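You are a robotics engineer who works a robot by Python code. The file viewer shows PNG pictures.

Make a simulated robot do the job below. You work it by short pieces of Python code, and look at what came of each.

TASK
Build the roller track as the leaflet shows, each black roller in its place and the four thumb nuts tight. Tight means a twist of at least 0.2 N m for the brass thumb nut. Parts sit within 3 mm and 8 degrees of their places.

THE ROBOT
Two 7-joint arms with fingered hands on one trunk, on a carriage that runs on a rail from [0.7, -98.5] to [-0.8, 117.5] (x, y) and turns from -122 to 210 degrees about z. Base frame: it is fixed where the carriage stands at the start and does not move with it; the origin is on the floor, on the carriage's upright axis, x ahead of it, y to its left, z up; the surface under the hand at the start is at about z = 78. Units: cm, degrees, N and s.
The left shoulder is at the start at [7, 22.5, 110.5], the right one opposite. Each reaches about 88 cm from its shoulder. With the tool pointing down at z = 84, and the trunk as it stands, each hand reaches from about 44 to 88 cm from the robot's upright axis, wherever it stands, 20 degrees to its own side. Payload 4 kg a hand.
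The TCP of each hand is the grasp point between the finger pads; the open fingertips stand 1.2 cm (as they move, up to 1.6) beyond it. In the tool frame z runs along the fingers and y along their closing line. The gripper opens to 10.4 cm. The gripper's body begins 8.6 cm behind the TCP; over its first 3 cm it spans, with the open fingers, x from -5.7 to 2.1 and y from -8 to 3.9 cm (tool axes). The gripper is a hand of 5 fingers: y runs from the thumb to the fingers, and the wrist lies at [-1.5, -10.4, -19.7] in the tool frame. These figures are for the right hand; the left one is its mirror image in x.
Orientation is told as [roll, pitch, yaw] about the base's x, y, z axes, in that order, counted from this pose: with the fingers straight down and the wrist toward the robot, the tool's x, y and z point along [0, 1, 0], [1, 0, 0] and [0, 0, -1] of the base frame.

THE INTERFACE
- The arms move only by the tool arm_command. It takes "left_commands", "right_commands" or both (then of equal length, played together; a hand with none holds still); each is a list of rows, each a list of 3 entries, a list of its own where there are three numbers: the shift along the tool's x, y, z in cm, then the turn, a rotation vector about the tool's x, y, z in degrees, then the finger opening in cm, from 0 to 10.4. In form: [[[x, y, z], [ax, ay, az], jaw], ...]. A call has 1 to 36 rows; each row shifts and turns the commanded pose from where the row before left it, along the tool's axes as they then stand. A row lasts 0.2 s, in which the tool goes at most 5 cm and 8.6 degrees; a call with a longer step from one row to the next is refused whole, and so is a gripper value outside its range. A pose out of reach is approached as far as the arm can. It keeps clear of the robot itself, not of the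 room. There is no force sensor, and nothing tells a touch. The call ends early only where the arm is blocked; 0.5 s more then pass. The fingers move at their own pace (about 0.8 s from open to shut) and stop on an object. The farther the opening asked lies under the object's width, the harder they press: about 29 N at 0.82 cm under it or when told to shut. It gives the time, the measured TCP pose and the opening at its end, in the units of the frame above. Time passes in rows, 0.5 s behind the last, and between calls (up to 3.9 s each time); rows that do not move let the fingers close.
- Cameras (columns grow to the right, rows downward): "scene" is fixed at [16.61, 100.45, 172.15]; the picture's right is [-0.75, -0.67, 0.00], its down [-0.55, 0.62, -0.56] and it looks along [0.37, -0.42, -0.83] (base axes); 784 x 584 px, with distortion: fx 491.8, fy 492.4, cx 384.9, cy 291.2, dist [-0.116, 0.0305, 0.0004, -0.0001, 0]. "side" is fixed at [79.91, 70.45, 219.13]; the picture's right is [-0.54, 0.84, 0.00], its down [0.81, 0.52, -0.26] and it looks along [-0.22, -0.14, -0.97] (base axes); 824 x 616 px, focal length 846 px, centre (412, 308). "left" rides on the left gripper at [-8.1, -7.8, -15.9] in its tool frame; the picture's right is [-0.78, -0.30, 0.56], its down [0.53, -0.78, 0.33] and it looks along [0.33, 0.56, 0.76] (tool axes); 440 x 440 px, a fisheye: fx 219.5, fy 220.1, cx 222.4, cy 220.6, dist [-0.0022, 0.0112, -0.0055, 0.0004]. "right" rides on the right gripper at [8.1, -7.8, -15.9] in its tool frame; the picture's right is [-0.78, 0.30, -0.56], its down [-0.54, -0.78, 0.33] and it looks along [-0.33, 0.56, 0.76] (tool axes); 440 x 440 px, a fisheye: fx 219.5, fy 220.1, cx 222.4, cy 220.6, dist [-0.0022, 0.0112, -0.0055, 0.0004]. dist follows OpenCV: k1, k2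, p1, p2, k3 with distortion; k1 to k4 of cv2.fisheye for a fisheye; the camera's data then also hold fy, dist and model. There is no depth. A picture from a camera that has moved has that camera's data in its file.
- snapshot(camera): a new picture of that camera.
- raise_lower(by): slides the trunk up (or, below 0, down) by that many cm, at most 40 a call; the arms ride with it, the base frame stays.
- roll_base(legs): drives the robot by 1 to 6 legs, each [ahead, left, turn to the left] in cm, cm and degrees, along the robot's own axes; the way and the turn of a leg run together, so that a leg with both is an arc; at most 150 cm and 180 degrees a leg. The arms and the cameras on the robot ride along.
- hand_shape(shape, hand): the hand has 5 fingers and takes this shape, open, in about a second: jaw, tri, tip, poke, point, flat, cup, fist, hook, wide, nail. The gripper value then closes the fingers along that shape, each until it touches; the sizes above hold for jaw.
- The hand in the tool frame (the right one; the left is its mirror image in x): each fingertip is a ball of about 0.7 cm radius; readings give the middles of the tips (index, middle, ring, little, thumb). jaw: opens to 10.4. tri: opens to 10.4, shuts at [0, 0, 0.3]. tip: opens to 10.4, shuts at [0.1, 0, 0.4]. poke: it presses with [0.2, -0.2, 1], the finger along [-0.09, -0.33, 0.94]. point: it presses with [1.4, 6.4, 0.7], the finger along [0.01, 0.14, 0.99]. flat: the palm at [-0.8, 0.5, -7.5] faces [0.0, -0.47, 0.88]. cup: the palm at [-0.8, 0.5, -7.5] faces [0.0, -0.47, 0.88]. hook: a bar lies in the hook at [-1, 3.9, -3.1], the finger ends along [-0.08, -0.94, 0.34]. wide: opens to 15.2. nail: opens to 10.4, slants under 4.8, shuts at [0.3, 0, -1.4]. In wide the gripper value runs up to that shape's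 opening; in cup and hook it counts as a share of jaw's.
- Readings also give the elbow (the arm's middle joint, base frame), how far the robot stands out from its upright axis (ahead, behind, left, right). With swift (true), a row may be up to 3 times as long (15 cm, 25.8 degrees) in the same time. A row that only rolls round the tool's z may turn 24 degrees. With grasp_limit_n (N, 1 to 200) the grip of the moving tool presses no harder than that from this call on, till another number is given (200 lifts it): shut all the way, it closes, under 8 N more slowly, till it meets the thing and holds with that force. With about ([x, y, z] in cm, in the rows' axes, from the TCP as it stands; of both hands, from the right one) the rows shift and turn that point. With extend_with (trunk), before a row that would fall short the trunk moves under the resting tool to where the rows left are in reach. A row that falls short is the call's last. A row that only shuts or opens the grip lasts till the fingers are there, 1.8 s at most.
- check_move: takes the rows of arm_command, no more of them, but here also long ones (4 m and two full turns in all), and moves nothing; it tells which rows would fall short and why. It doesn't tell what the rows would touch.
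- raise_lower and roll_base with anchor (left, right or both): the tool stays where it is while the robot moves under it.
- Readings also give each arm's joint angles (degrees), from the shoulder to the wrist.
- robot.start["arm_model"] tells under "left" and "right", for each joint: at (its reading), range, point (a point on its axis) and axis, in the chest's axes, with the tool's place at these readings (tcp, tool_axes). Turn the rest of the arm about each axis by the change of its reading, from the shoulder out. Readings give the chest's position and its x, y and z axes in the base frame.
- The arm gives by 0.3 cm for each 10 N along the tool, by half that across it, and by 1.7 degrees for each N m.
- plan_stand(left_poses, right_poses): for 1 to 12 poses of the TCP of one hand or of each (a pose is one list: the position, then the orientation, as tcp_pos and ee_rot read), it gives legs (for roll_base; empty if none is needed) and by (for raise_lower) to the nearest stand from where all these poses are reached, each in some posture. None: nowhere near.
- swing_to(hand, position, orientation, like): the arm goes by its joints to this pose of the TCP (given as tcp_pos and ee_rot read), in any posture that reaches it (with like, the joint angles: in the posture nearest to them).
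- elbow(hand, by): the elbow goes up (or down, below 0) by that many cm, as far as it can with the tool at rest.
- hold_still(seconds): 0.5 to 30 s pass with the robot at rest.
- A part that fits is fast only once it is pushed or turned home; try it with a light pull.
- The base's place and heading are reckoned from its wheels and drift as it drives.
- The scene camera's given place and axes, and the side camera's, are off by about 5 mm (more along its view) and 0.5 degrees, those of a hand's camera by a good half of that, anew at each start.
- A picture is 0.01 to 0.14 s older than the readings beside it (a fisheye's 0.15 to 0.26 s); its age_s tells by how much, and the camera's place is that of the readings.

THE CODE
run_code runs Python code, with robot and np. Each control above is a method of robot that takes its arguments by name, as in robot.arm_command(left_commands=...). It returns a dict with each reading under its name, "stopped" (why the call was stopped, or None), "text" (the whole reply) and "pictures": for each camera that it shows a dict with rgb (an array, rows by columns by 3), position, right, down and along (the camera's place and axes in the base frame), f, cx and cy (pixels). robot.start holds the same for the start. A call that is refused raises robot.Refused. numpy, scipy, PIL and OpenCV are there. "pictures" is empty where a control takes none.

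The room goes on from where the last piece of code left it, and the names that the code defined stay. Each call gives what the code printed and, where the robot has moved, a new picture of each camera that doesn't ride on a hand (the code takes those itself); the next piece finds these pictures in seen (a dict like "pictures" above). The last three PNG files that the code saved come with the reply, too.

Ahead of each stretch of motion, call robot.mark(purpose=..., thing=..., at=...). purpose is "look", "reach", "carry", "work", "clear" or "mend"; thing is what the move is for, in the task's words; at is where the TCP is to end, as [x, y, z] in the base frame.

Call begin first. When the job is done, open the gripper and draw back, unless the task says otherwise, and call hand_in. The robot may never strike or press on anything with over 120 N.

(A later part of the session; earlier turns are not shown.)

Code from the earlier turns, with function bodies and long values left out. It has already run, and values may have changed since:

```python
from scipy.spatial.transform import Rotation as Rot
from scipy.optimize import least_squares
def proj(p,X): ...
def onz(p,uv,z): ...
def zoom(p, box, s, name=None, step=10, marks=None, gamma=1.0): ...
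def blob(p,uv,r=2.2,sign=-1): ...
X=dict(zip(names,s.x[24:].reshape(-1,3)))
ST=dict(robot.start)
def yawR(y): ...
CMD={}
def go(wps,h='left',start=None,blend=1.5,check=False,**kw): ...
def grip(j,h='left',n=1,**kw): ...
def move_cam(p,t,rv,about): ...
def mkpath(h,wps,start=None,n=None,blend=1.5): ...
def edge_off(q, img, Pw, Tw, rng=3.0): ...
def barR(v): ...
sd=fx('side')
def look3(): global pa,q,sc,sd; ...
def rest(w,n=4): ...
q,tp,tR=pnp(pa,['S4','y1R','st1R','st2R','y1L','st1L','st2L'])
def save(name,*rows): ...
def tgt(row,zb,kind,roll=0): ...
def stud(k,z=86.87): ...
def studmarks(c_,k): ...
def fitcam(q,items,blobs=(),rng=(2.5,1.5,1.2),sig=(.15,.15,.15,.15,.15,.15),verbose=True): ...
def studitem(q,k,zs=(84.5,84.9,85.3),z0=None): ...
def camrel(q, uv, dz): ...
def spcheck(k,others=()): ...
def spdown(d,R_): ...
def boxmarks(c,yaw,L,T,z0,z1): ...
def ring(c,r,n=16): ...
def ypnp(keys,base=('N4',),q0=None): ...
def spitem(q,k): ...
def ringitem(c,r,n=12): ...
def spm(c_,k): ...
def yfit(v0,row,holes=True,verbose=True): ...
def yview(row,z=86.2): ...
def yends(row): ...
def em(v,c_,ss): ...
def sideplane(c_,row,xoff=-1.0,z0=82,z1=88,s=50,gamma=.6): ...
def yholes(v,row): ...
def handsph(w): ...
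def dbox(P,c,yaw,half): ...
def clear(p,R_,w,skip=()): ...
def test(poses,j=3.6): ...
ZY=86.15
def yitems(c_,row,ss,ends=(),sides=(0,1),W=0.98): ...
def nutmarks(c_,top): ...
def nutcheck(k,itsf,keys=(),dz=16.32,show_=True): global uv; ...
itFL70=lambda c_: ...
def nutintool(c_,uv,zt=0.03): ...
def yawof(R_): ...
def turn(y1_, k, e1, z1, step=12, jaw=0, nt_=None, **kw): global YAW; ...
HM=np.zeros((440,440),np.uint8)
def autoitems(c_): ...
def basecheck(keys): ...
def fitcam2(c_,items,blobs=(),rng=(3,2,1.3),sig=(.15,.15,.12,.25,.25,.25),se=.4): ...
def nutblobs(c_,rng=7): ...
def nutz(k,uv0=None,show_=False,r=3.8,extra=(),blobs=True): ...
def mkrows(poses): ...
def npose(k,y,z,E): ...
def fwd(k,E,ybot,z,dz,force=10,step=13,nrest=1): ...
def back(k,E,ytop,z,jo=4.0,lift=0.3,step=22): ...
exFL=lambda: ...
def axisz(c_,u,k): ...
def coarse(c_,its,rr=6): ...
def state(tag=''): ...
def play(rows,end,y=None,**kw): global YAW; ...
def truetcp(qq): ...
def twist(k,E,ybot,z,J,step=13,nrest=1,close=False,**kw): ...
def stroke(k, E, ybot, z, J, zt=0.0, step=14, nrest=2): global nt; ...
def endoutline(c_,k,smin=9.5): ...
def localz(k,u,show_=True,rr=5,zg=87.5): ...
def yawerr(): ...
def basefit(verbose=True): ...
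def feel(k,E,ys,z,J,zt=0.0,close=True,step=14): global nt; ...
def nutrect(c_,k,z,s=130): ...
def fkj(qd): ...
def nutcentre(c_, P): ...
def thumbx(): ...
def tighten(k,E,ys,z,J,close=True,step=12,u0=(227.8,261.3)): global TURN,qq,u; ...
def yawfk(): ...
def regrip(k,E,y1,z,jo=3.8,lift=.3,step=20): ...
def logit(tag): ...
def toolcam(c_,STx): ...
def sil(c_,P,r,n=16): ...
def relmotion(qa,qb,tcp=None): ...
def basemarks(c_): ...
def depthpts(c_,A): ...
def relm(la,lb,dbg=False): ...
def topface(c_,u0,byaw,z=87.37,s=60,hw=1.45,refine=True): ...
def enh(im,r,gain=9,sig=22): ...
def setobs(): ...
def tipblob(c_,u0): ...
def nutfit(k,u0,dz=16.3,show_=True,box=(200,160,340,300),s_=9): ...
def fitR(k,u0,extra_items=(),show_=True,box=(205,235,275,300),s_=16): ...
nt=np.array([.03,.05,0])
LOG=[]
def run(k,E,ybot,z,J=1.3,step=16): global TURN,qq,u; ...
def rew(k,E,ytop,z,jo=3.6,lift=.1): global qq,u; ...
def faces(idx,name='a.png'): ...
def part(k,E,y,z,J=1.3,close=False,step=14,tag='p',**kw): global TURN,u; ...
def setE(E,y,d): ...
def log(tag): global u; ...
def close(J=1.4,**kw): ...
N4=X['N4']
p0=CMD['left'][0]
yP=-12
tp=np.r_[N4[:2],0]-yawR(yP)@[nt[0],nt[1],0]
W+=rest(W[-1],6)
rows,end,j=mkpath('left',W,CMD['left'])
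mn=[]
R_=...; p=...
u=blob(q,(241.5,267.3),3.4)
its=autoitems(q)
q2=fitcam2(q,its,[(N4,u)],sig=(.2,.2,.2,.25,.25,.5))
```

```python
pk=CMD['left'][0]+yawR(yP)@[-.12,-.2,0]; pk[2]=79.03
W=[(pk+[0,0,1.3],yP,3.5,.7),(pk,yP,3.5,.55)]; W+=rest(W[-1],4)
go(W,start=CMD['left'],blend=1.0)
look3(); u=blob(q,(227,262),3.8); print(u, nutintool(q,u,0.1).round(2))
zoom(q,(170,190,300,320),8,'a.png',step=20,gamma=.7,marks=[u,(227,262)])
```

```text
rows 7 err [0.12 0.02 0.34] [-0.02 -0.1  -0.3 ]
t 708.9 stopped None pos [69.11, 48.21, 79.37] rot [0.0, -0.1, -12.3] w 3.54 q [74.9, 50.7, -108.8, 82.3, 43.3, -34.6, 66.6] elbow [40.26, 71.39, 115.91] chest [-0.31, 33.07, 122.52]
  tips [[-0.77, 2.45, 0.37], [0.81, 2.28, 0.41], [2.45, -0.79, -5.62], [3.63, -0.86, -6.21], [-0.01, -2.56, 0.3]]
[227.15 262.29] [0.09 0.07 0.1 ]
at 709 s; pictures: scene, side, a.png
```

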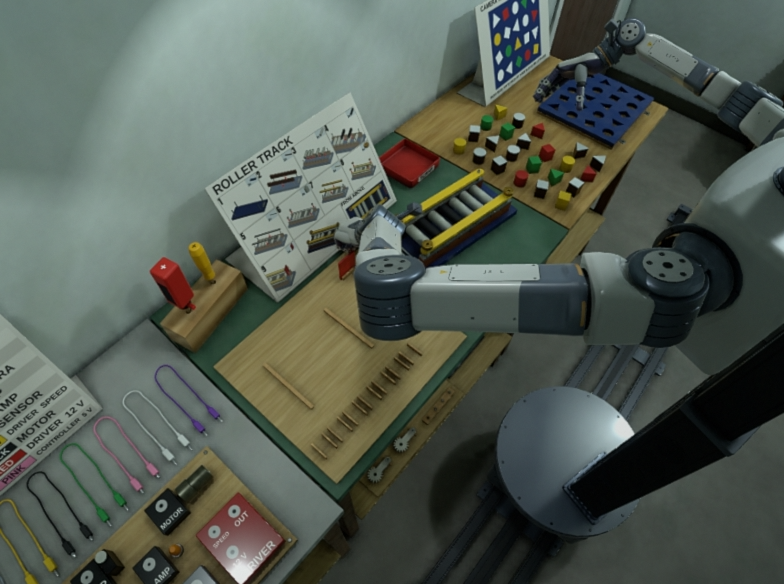

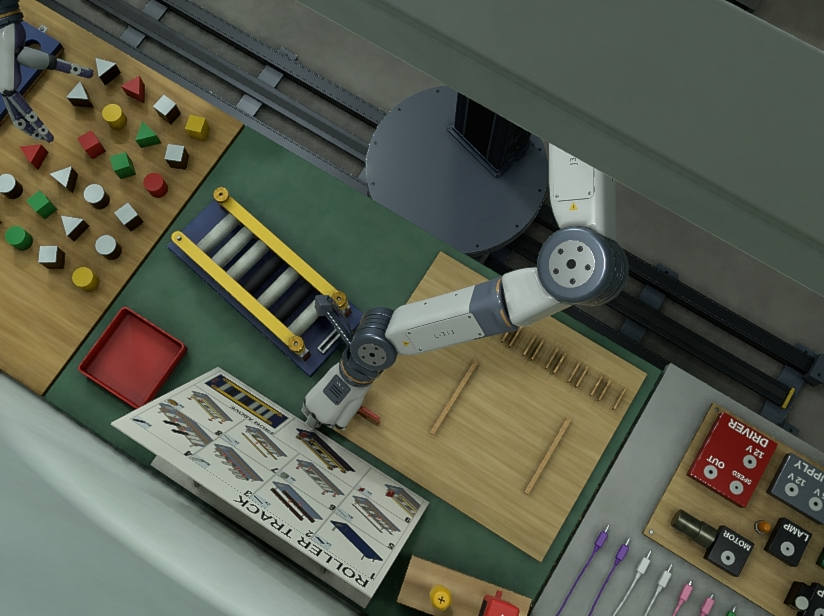

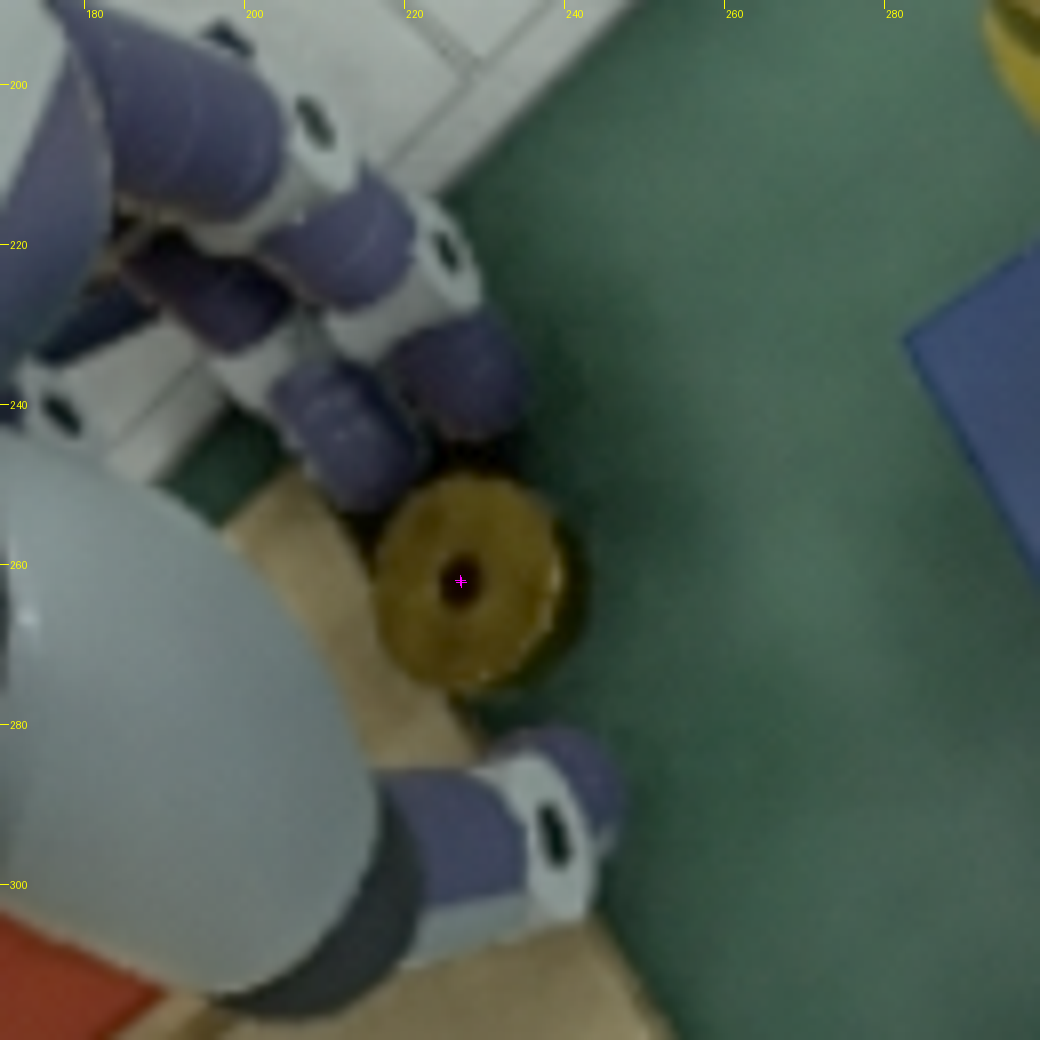

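```python
grip(0.0,grasp_limit_n=8)
look3(); u=blob(q,(227,262),3.8); print(u, nutintool(q,u,0.1).round(2))
zoom(q,(170,190,300,320),6,'a.png',step=20,gamma=.7,marks=[u,(227,262)])
p0=CMD['left'][0]
for yt in (70,60,50,40):
    Ps=[(p0+[0,0,11],yawR(yP)),(np.array([64,28,91.]),yawR((yP+yt)/2)),(stud('FR',88.7),yawR(yt)),(stud('FR',87.4),yawR(yt))]+[(stud('FR',87.3),yawR(y)) for y in np.arange(yt-20,-211,-20)]
    print(yt,[int(y) for y in np.arange(yt-20,-211,-20)]); test(Ps,j=0)
```

```text
t 710.4 stopped None pos [69.1, 48.22, 79.39] rot [0.0, -0.1, -12.3] w 1.77 q [74.9, 50.7, -108.8, 82.3, 43.3, -34.7, 66.6] elbow [40.26, 71.39, 115.91] chest [-0.31, 33.07, 122.52]
  tips [[-0.96, 1.53, 0.33], [0.72, 1.6, 0.43], [2.54, -0.63, -6.01], [3.55, -0.88, -6.6], [0.03, -1.8, 0.29]]
[227.5  263.21] [ 0.09 -0.02  0.1 ]
70 [50, 30, 10, -10, -30, -50, -70, -90, -110, -130, -150, -170, -190, -210]
left hand would fall short: row 3, 4, 5, 14, 15, 16, 17, 18 (row 3: the arm would meet the robot's body; short by 1.7 cm and 4.0 degrees; no clear posture reaches the last pose from here; with extend_with the robot looks for a place from which the rows are in reach)

60 [40, 20, 0, -20, -40, -60, -80, -100, -120, -140, -160, -180, -200]
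left hand would fall short: row 4, 14, 15, 16, 17 (row 4: the arm would meet the robot's body; short by 1.1 cm and 0.0 degrees; no clear posture reaches the last pose from here; with extend_with the robot looks for a place from which the rows are in reach)

50 [30, 10, -10, -30, -50, -70, -90, -110, -130, -150, -170, -190, -210]
left hand would fall short: row 13, 14, 15, 16, 17 (row 13: the arm is stretched; short by 0.1 cm and 4.0 degrees; no clear posture reaches the last pose from here; with extend_with the robot looks for a place from which the rows are in reach)

40 [20, 0, -20, -40, -60, -80, -100, -120, -140, -160, -180, -200]
left hand would fall short: row 13, 14, 15, 16 (row 13: the arm is stretched; short by 0.1 cm and 14.0 degrees; no clear posture reaches the last pose from here; with extend_with the robot looks for a place from which the rows are in reach)
at 710 s; pictures: scene, side, a.png
```

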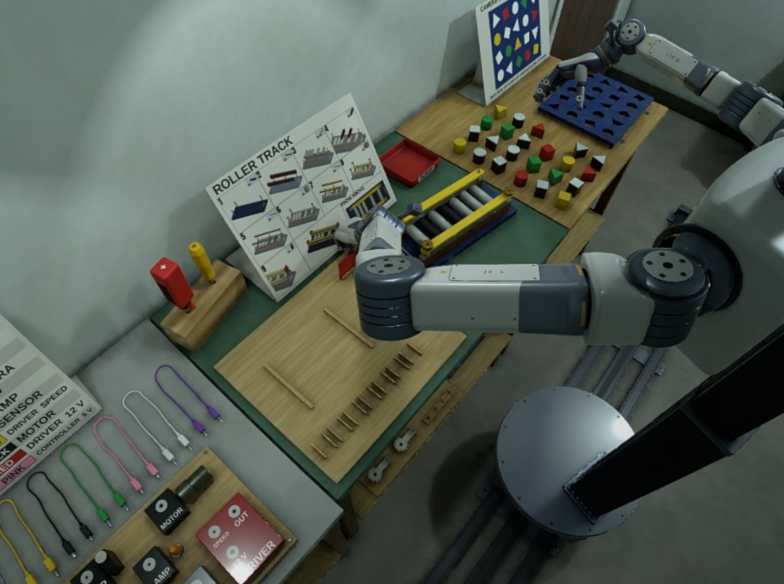

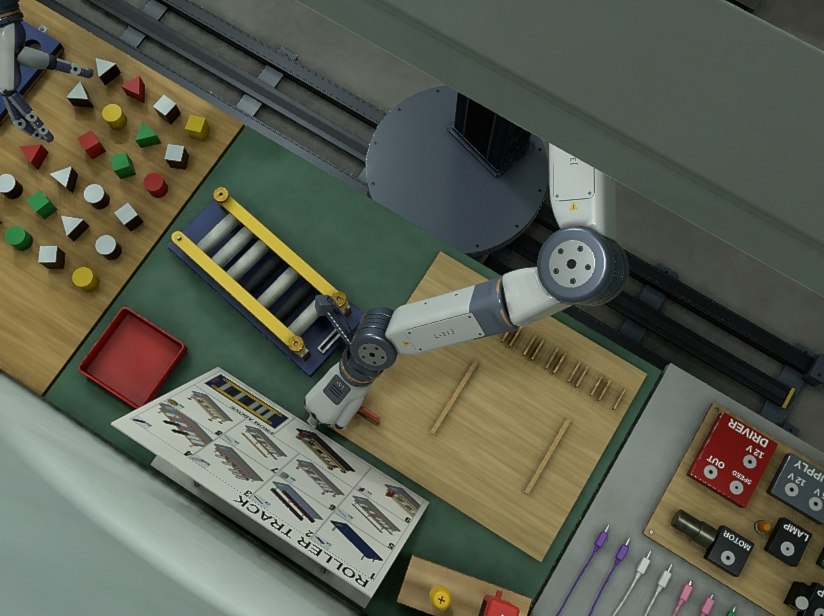

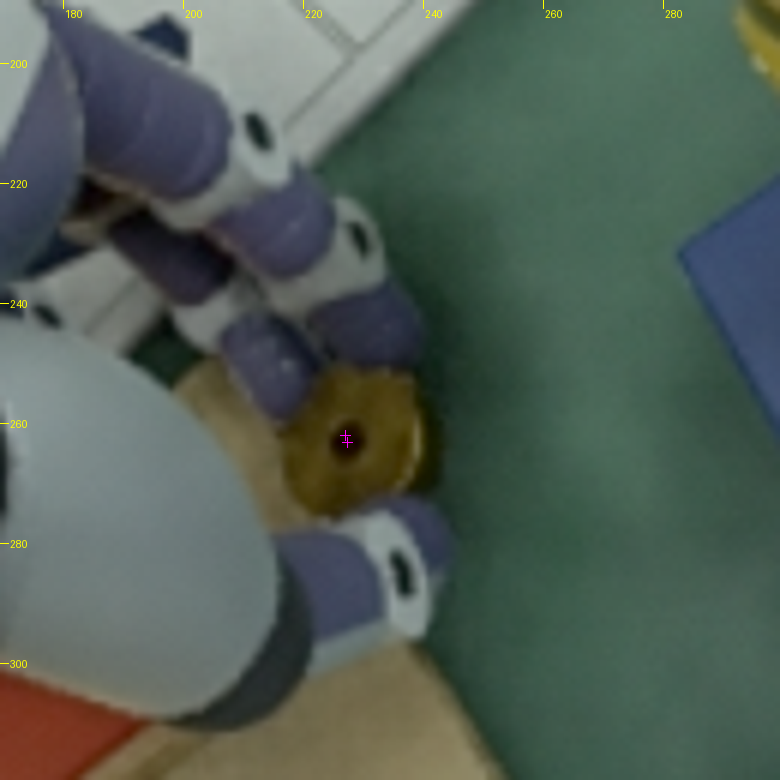

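```python
X.pop('N4',None)
k='FR'; yT=45; BASE=basefit(); setobs()
E=([-130,-80,-30,70],[.03,.05,.12,-.03],[-.2,-.18,-.05,-.05])
ph,Rh=npose(k,yT,88.7,E); p0=CMD['left'][0]
robot.mark(purpose='carry',thing='brass thumb nut',at=[ph[0],ph[1],87.45])
W=[(p0+[0,0,2.4],yP,0,.8),(p0+[0,0,9.5],yP,0,2.0),(np.array([67.5,41,91.5]),-5,0,2.6),(ph+[.4,2.5,2.3],yT-3,0,3.0),(ph+[0,0,1.0],yT,0,1.4),(ph,yT,0,.7)]; W+=rest(W[-1],8)
rows,end,j=mkpath('left',W,CMD['left'])
p,R_=CMD['left']; mn=[]
for r_ in rows:
    p=p+R_@r_[0]; R_=R_@Rot.from_rotvec(np.radians(r_[1])).as_matrix(); mn.append(clear(p+[0,0,.3],R_,1.9)[0])
print(len(rows),mn); go(W,start=CMD['left'],check=True)
```

```text
base [57.94 26.84 -9.61] [53, 47] was [57.92 26.88 -9.5 ]
26 [('tray', 0.3), ('stop', 0.7), ('stop', 1.27), ('stop', 2.04), ('stop', 2.12), ('stop', 2.36), ('stop', 3.41), ('stop', 5.43), ('FL', 4.1), ('FL', 3.19), ('FL', 3.26), ('FL', 3.51), ('F', 4.4), ('F', 4.35), ('F', 4.29), ('F', 4.18), ('F', 4.09), ('F', 4.03), ('FR', 2.98), ('FR', 2.38), ('FR', 1.75), ('FR', 1.05), ('FR', 0.57), ('FR', 0.49), ('FR', 0.49), ('FR', 0.49)]
26 every row is in reach
left fingertips at the last pose, as now bent (base frame): [[62.2, 13.1, 88.7], [61.1, 14.4, 88.7], [58.3, 14.0, 95.1], [57.4, 14.7, 95.7], [59.2, 11.4, 88.8]]
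at 710 s; pictures: scene, side
```

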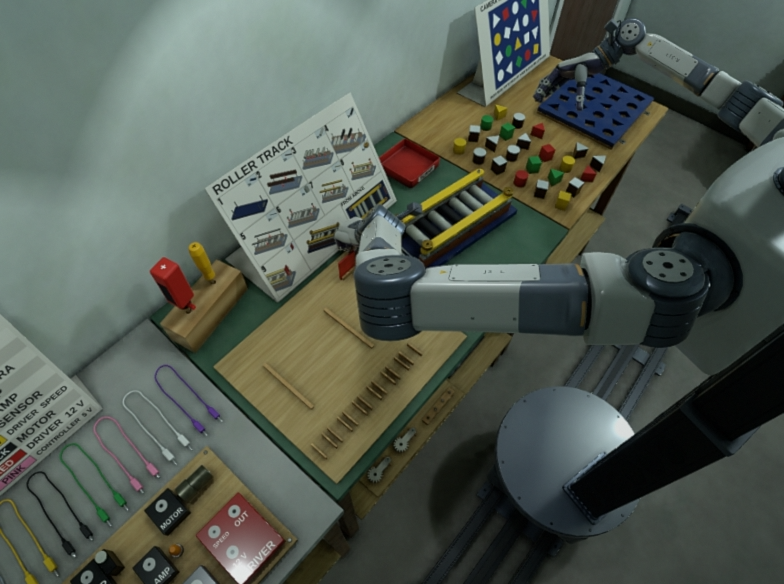

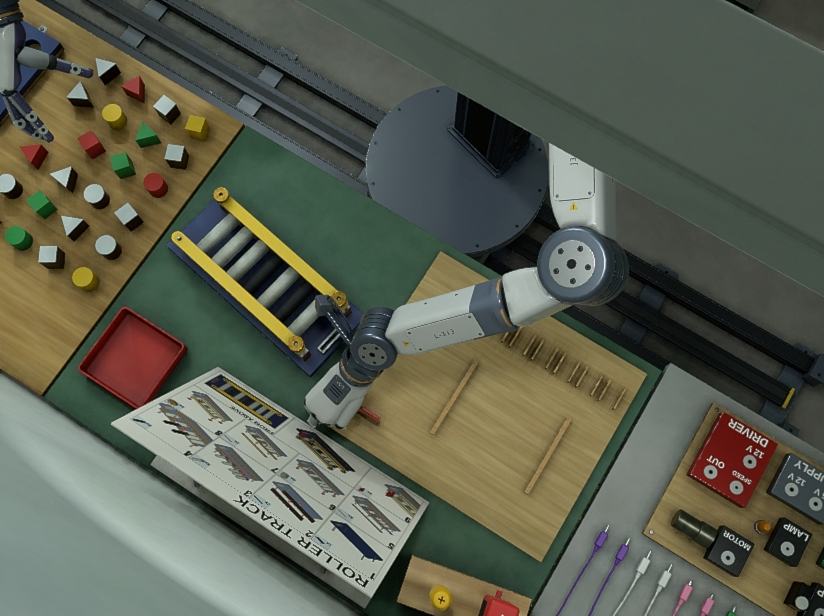

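```python
SDb=sd
z1=zoom(sd,(160,215,200,255),16,None,step=10,gamma=.9,marks=[proj(sd,stud('FR')),proj(sd,stud('FR',86.15))]+list(proj(sd,ring(stud('FR',86.15),.98,12))))
z2=zoom(sd,(202,175,242,215),16,None,step=10,gamma=.9,marks=[proj(sd,stud('NR',87.37))]+list(proj(sd,ring(stud('NR',87.37),1.2,12))))
save('b.png',[np.array(z1),np.array(z2)])
go(W,start=CMD['left']); YAW=yT
look3(); qq,u=nutfit(k,(227.5,263))
```

```text
rows 26 err [-0.18 -0.06  0.26] [ 0.14 -0.   -0.4 ]
t 715.8 stopped None pos [60.43, 12.53, 88.96] rot [0.1, -0.1, 44.6] w 1.74 q [76.9, -12.6, -95.1, 43.8, 49.9, -97.1, 118.2] elbow [40.9, 35.57, 114.86] chest [-0.19, 32.99, 122.39]
  tips [[-0.73, 1.36, 0.36], [0.88, 1.49, 0.44], [2.51, -0.46, -6.46], [3.65, -0.6, -7.04], [-0.01, -1.7, 0.3]]
cam [ 0.09 -0.15 -0.2   0.02 -0.1   0.51] [(2, 0.19), (14, 0.13)] []
uv [227.22 263.47] rel [-0.16 -0.1  88.84] axis (np.float64(88.7), array([-0.17, -0.  ])) tcp [60.54 12.5  88.88] cmd [60.61 12.59 88.7 ]
at 716 s; pictures: scene, side, b.png, a.png
```

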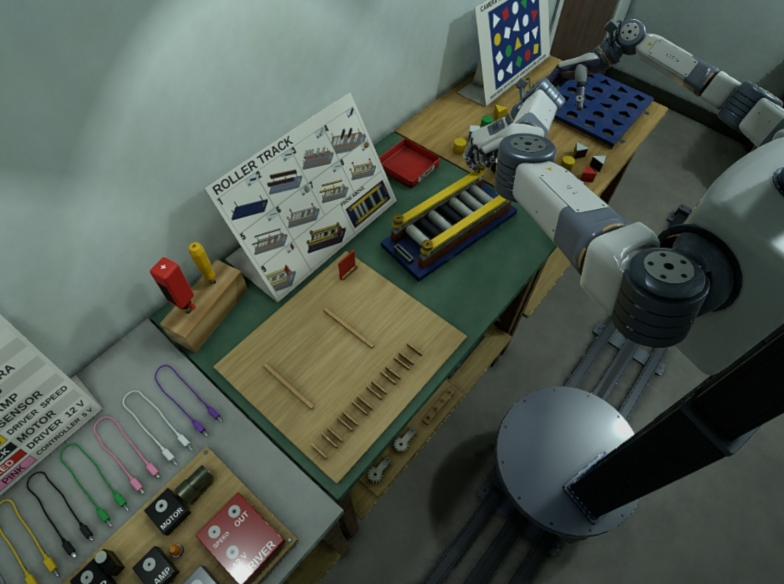

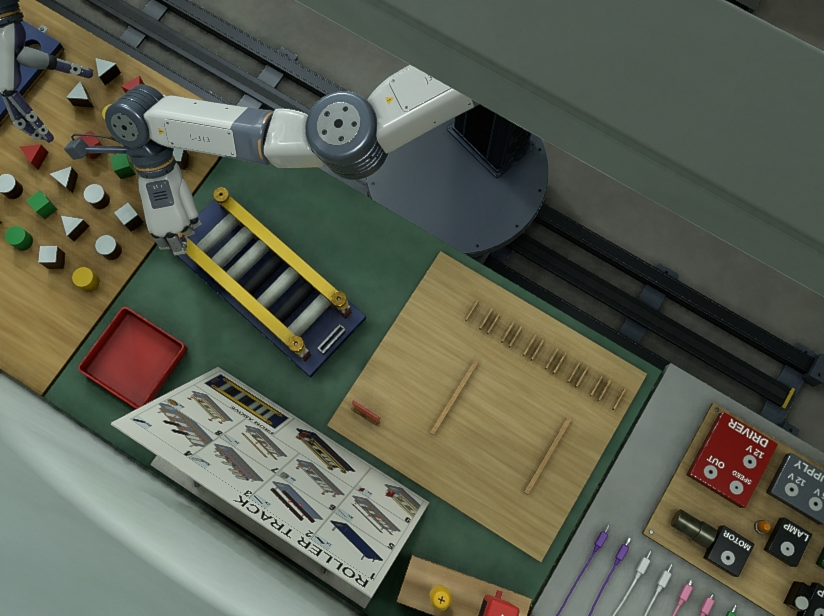

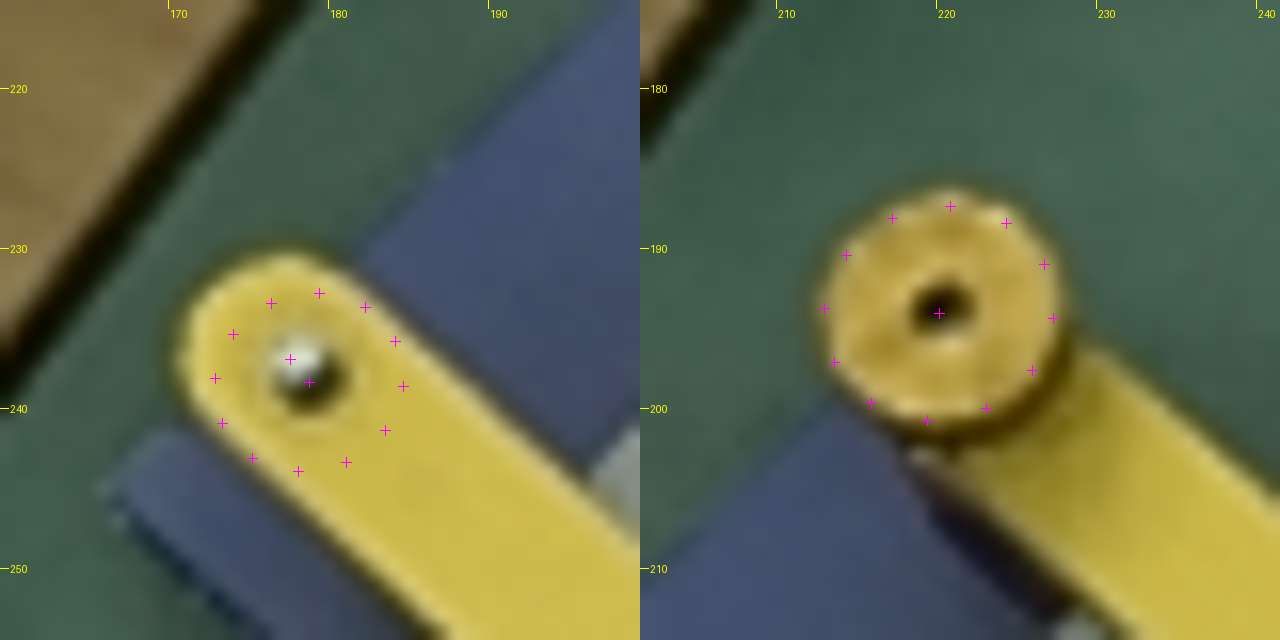

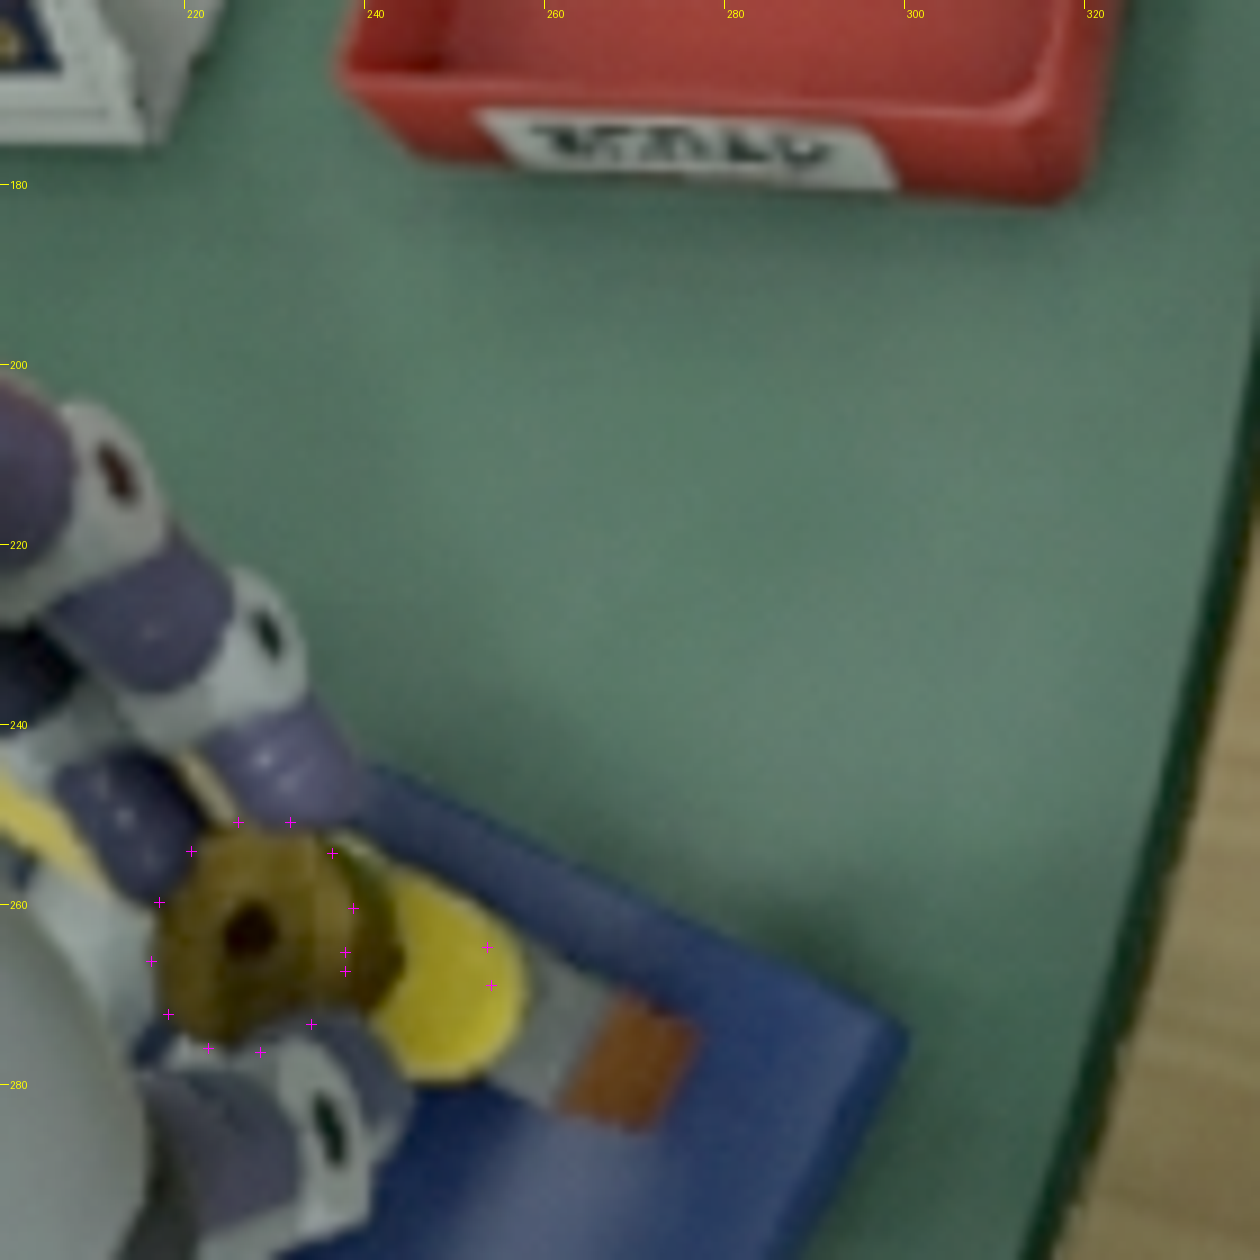

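```python
def endsil(c_,row,sg,ths):
    v=tgt(row,ZY-.6,'yellow'); R_=barR(v); th=np.radians(ths); P=v[:3]+np.c_[.98*np.sin(th),sg*(14+.98*np.cos(th)),0*th]@R_.T; N=np.c_[np.sin(th),sg*np.cos(th),0*th]@R_.T
    near=((c_['position']-P)*N).sum(1)>0; P=P-np.outer(near,[0,0,.6]); return P,np.c_[np.cos(th),-sg*np.sin(th),0*th]@R_.T
def fitFR(u0,ths=(-80,-60,-40,-20,0,20,40,60),show_=True,box=(200,230,300,400),s_=7):
    its=[it for it in autoitems(q) if len(it[0])>3]
    P,T_=endsil(q,'F',-1,np.array(ths,float)); its.append((P,T_))
    Pw,Tn=nutcentre(q,stud('NR',87.37)); uu=proj(q,Pw); ui=np.round(uu).astype(int); ok=(ui>=0).all(1)&(ui<440).all(1); ok[ok]&=HM[ui[ok,1],ui[ok,0]]==0
    if ok.sum()>3: its.append((Pw[ok],Tn[ok]))
    q2=fitcam2(q,its,[],sig=(.2,.2,.15,.25,.25,.6)); u=blob(q,u0,3.8)
    print('uv',u.round(2),'rel',(camrel(q2,u,16.3)-stud('FR',0)).round(2),'axis',axisz(q2,u,'FR'),'tcp',truetcp(q2).round(2),'cmd',CMD['left'][0].round(2))
    if show_: zoom(q,box,s_,'a.png',step=20,gamma=.65,marks=np.vstack([proj(q2,a) for a,b in its]+[proj(q2,stud('FR')[None]),proj(q2,stud('NR',87.37)[None])]))
    return q2,u
print(tgt('F',ZY-.6,'yellow'),ZY)
qq,u=fitFR((227.2,263.4),box=(170,230,330,410),s_=7)
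```

```text
[62.87 26.   86.15  0.    0.   -9.61] 86.15
cam [ 0.08 -0.06 -0.23 -0.02 -0.19  0.82] [(7, 0.03), (14, 0.12)] []
uv [227.22 263.47] rel [-0.18 -0.01 88.81] axis (np.float64(88.81), array([-0.18, -0.  ])) tcp [60.52 12.6  88.85] cmd [60.61 12.59 88.7 ]
at 716 s; pictures: a.png
```

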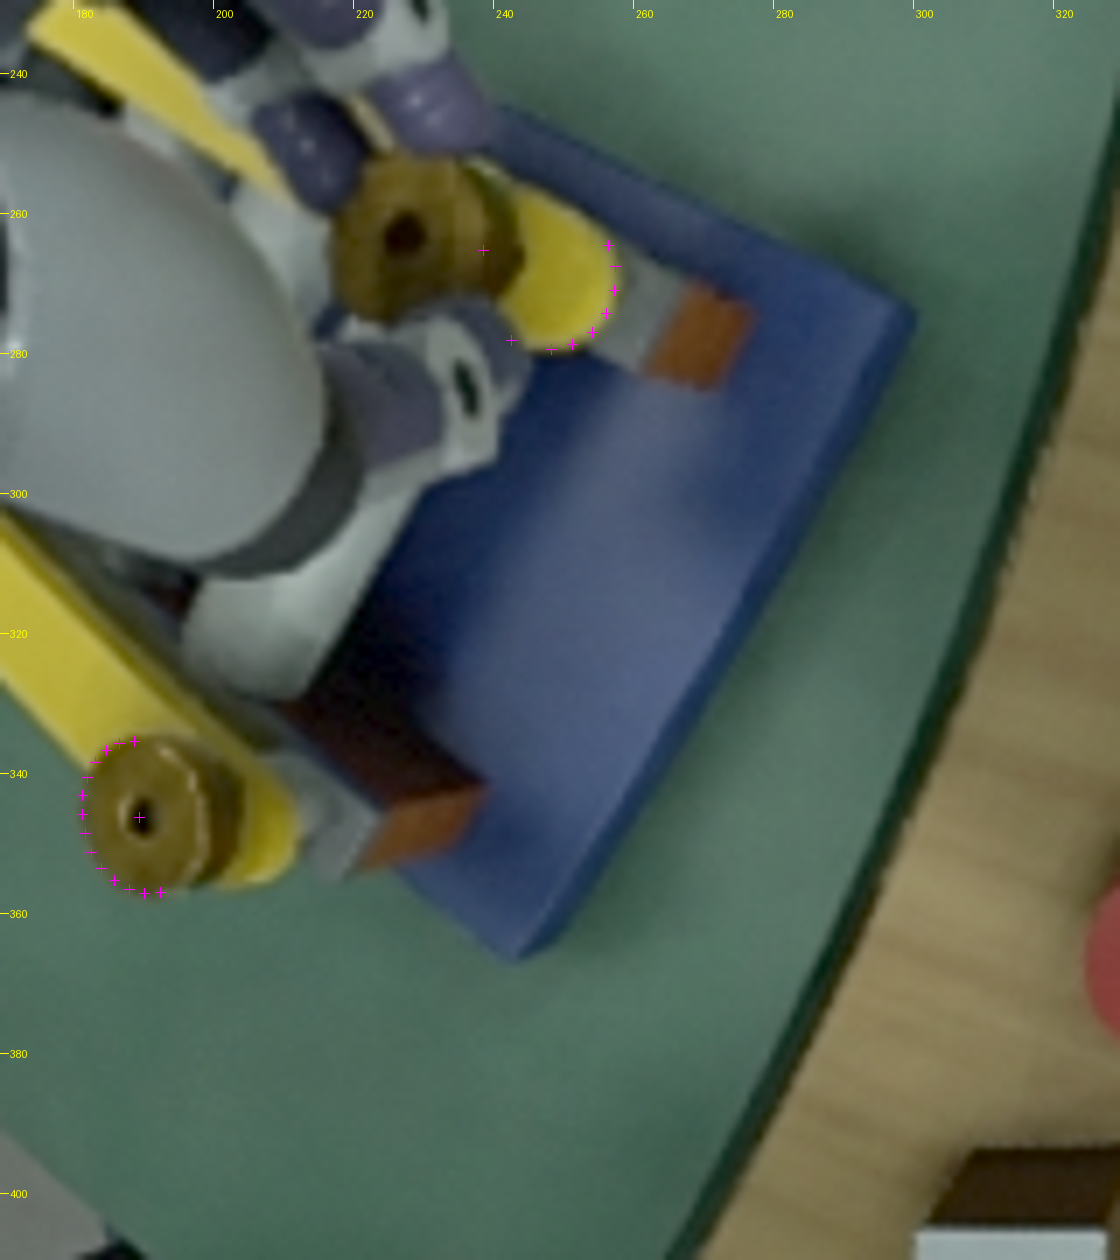

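```python
E=setE(E,yT,(.16,.03)); print(E)
pa_,Ra_=npose(k,yT,88.3,E); pb_,_=npose(k,yT,87.95,E)
rows,end=mkrows([(pa_,Ra_,0),(pb_,Ra_,0)]+[(pb_,Ra_,0)]*3); play(rows,end,yT)
look3(); qq,u=fitFR((227.2,263.4),ths=(-60,-40,-20,0,20,40),box=(190,230,290,310),s_=12)
```

```text
([-130, -80, -30, 45], [0.03, 0.05, 0.12, np.float64(0.16749999999999998)], [-0.2, -0.18, -0.05, np.float64(-0.020000000000000004)])
t 716.9 yaw 45 err tool [ 0.12 -0.04 -0.22] rot [ 0.14 -0.   -0.4 ] w 1.88 tips [[-0.89, 1.27], [0.97, 1.51], [0.06, -1.83]]
cam [ 0.13  0.08 -0.11 -0.   -0.16  0.85] [(6, 0.05), (14, 0.12)] []
uv [227.08 264.2 ] rel [ 0.02  0.08 88.09] axis (np.float64(88.21), array([0.02, 0.  ])) tcp [60.78 12.75 88.13] cmd [60.77 12.62 87.95]
at 717 s; pictures: scene, side, a.png
```

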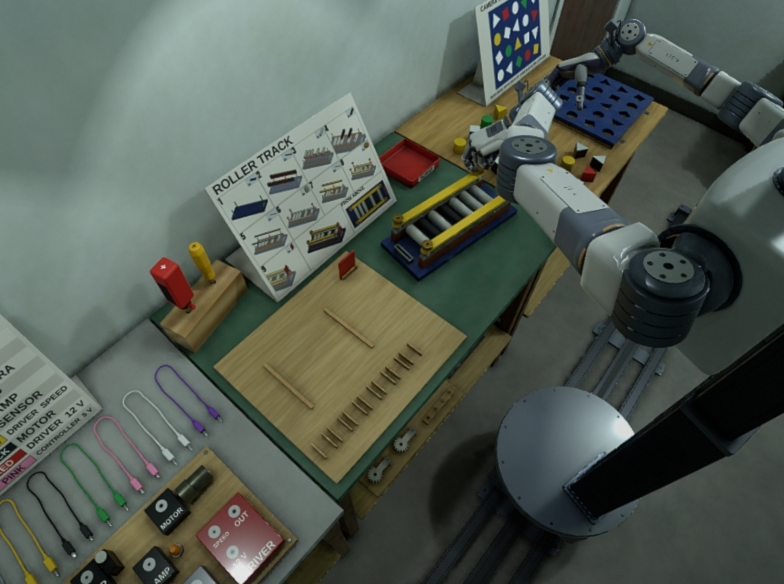

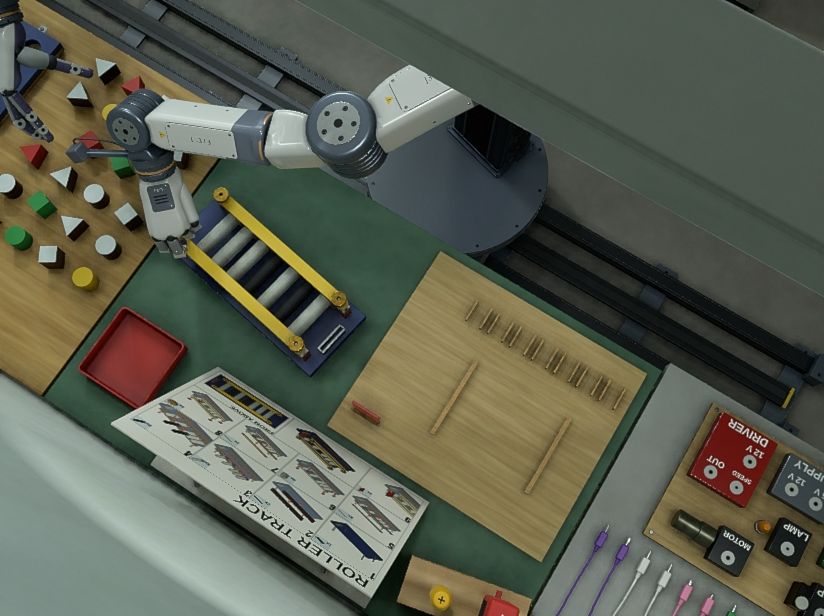

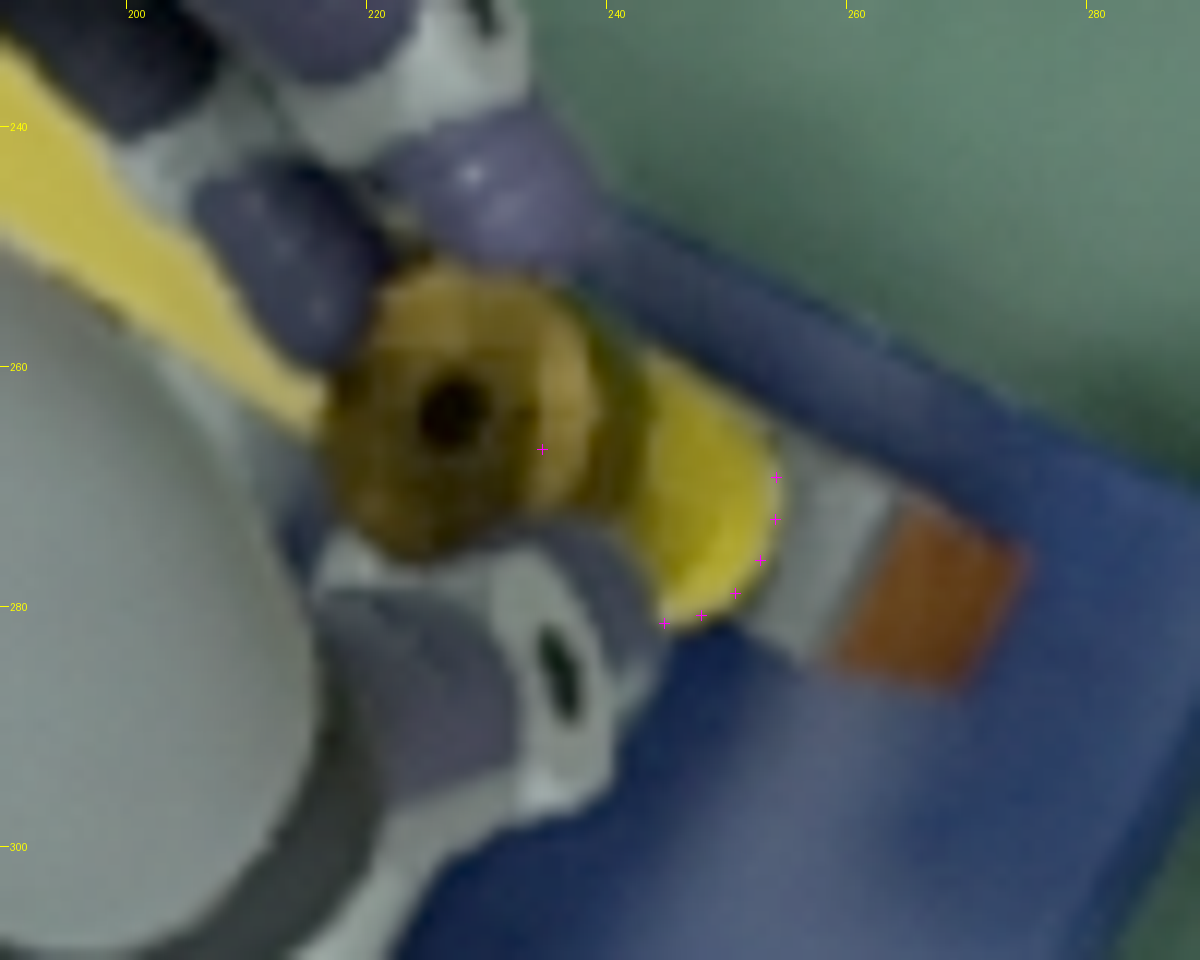

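```python
E=setE(E,yT,(-.01,-.04))
pa_,Ra_=npose(k,yT,87.75,E); pb_,_=npose(k,yT,87.55,E)
rows,end=mkrows([(pa_,Ra_,0),(pb_,Ra_,0)]+[(pb_,Ra_,0)]*3); play(rows,end,yT)
look3(); qq,u=fitFR((227.2,263.8),ths=(-60,-40,-20,0,20,40),box=(190,230,290,310),s_=12); print(ST['left_fingertips'])
```

```text
t 718.0 yaw 45 err tool [ 0.15 -0.08 -0.49] rot [ 0.21 -0.07 -0.4 ] w 1.87 tips [[-0.89, 1.27], [0.97, 1.51], [0.06, -1.83]]
cam [ 0.09  0.12 -0.19 -0.02 -0.19  0.74] [(6, 0.08), (14, 0.07)] []
uv [226.48 264.15] rel [-0.07  0.17 87.81] axis (np.float64(88.06), array([-0.06, -0.  ])) tcp [60.72 12.78 87.85] cmd [60.76 12.58 87.55]
[[-0.89, 1.27, 0.33], [0.97, 1.51, 0.27], [2.51, -0.46, -6.46], [3.65, -0.6, -7.04], [0.06, -1.83, 0.35]]
at 718 s; pictures: scene, side, a.png
```

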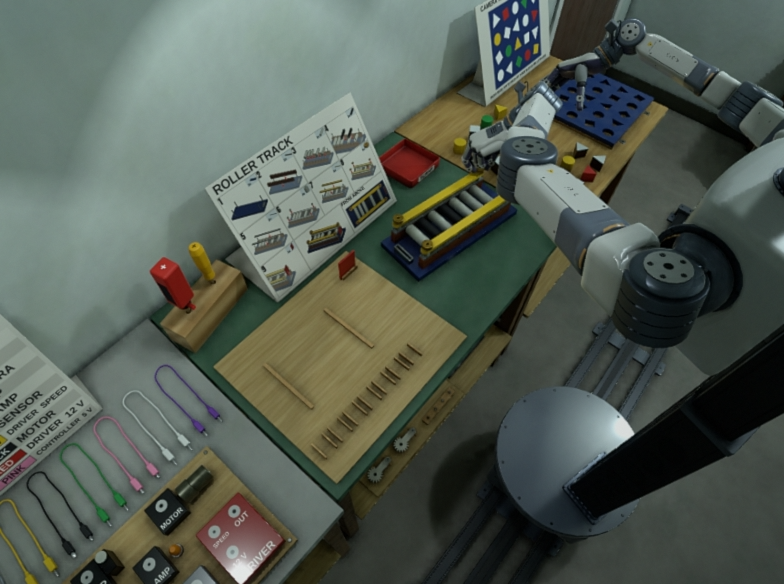

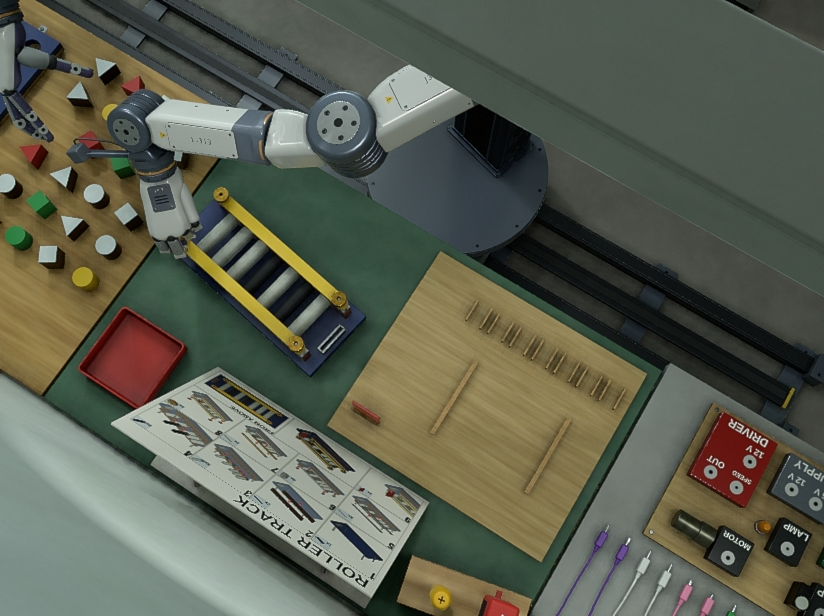

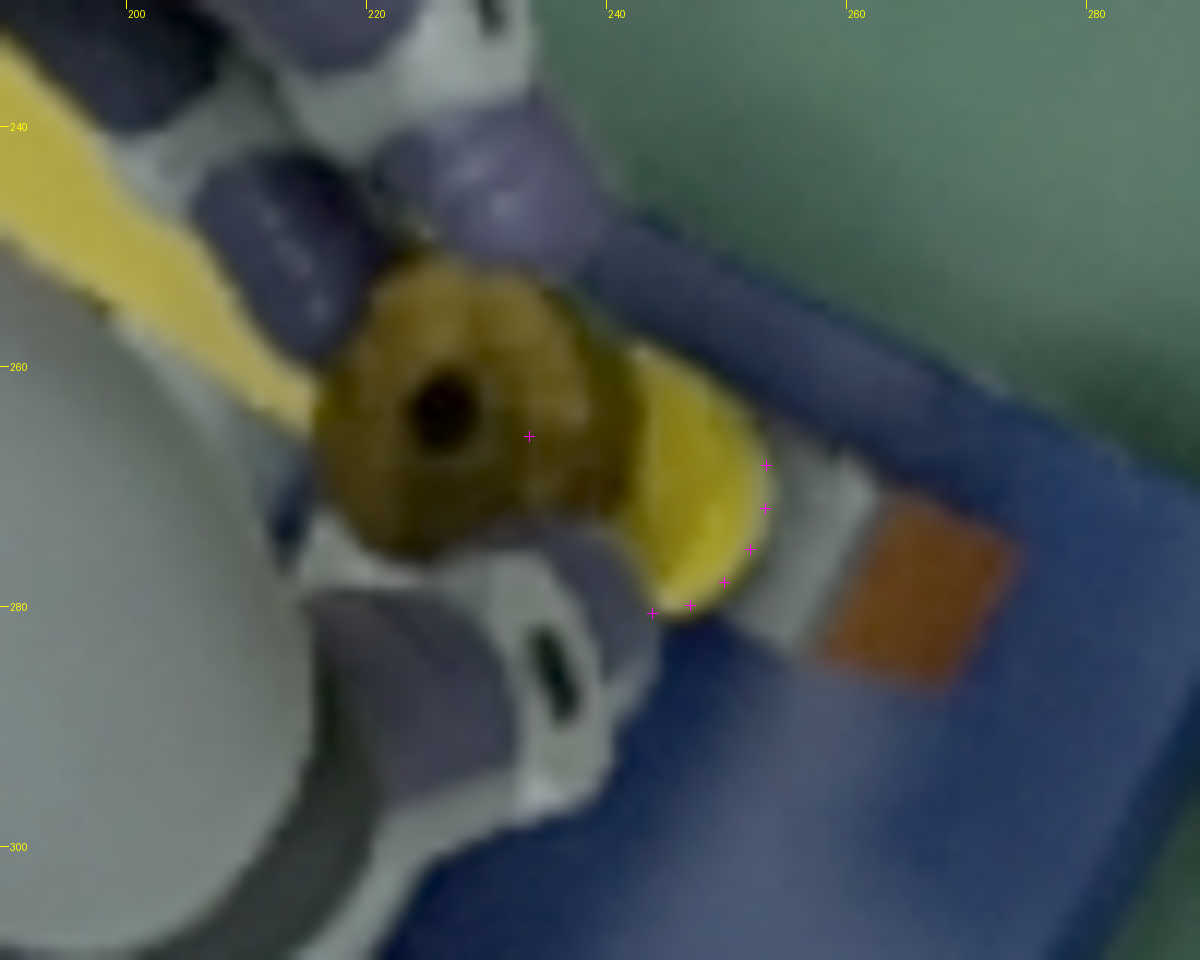

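```python
QFR0=q; QFR0f=qq
P1,_=endsil(qq,'N',-1,np.arange(-80,81,20.)); P2,_=endsil(qq,'F',-1,np.arange(-80,81,20.))
z1=zoom(q,(170,325,220,375),14,None,step=10,gamma=.65,marks=np.vstack([proj(qq,P1),proj(qq,ring(stud('NR',87.37),1.2,12)),proj(qq,ring(stud('NR',86.17),1.2,12))[3:]]))
z2=zoom(q,(210,240,260,290),14,None,step=10,gamma=.65,marks=np.vstack([proj(qq,P2),proj(qq,ring(stud('FR',87.8),1.2,12)),proj(qq,ring(stud('FR',86.6),1.2,12))]))
save('a.png',[np.array(z1),np.array(z2)])
qL=LOG[-1][2]; q_=q; q=qL
import copy
STs=ST; 
its=autoitems(qL); 
# camera fit for the older picture, about its own TCP
def fitcam3(c_,items,tcp,blobs=(),rng=(3,2,1.3),sig=(.2,.2,.2,.25,.25,.6),se=.4):
    v=np.zeros(6); img=c_['rgb'].astype(np.float32); rob=lambda r: np.sign(r)*np.sqrt(2*np.log1p(r*r/2))
    for rg in rng:
        c2=move_cam(c_,v[:3],v[3:],tcp); obs=[]
        for P,Tn in items:
            u_,n,ok=edge_off(c2,img,P,Tn,rg); obs.append((P[ok],u_[ok],n[ok]))
        def res(v):
            c2=move_cam(c_,v[:3],v[3:],tcp); return np.concatenate([rob(((proj(c2,P)-u_)*n).sum(1)/se) for P,u_,n in obs if len(P)]+[rob((proj(c2,P)-u_)/.3) for P,u_ in blobs]+[v/sig])
        v=least_squares(res,v).x
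    print(v.round(2)); return move_cam(c_,v[:3],v[3:],tcp)
its=its+[endsil(qL,'F',-1,np.arange(-80,81,20.))]
qL2=fitcam3(qL,its,LOG[-1][4][0]); q=q_
zoom(qL,(230,355,275,390),24,'b.png',step=10,gamma=.9,marks=np.vstack([proj(qL2,its[-1][0]),proj(qL2,ring(stud('FR',86.87),.25,8)),proj(qL2,stud('FR',86.15)[None])]))
print(qL2['position'])
```

```text
[ 0.09  0.07 -0.09 -0.15  0.06 -0.15]
[ 58.38  22.67 103.66]
at 718 s; pictures: a.png, b.png
```

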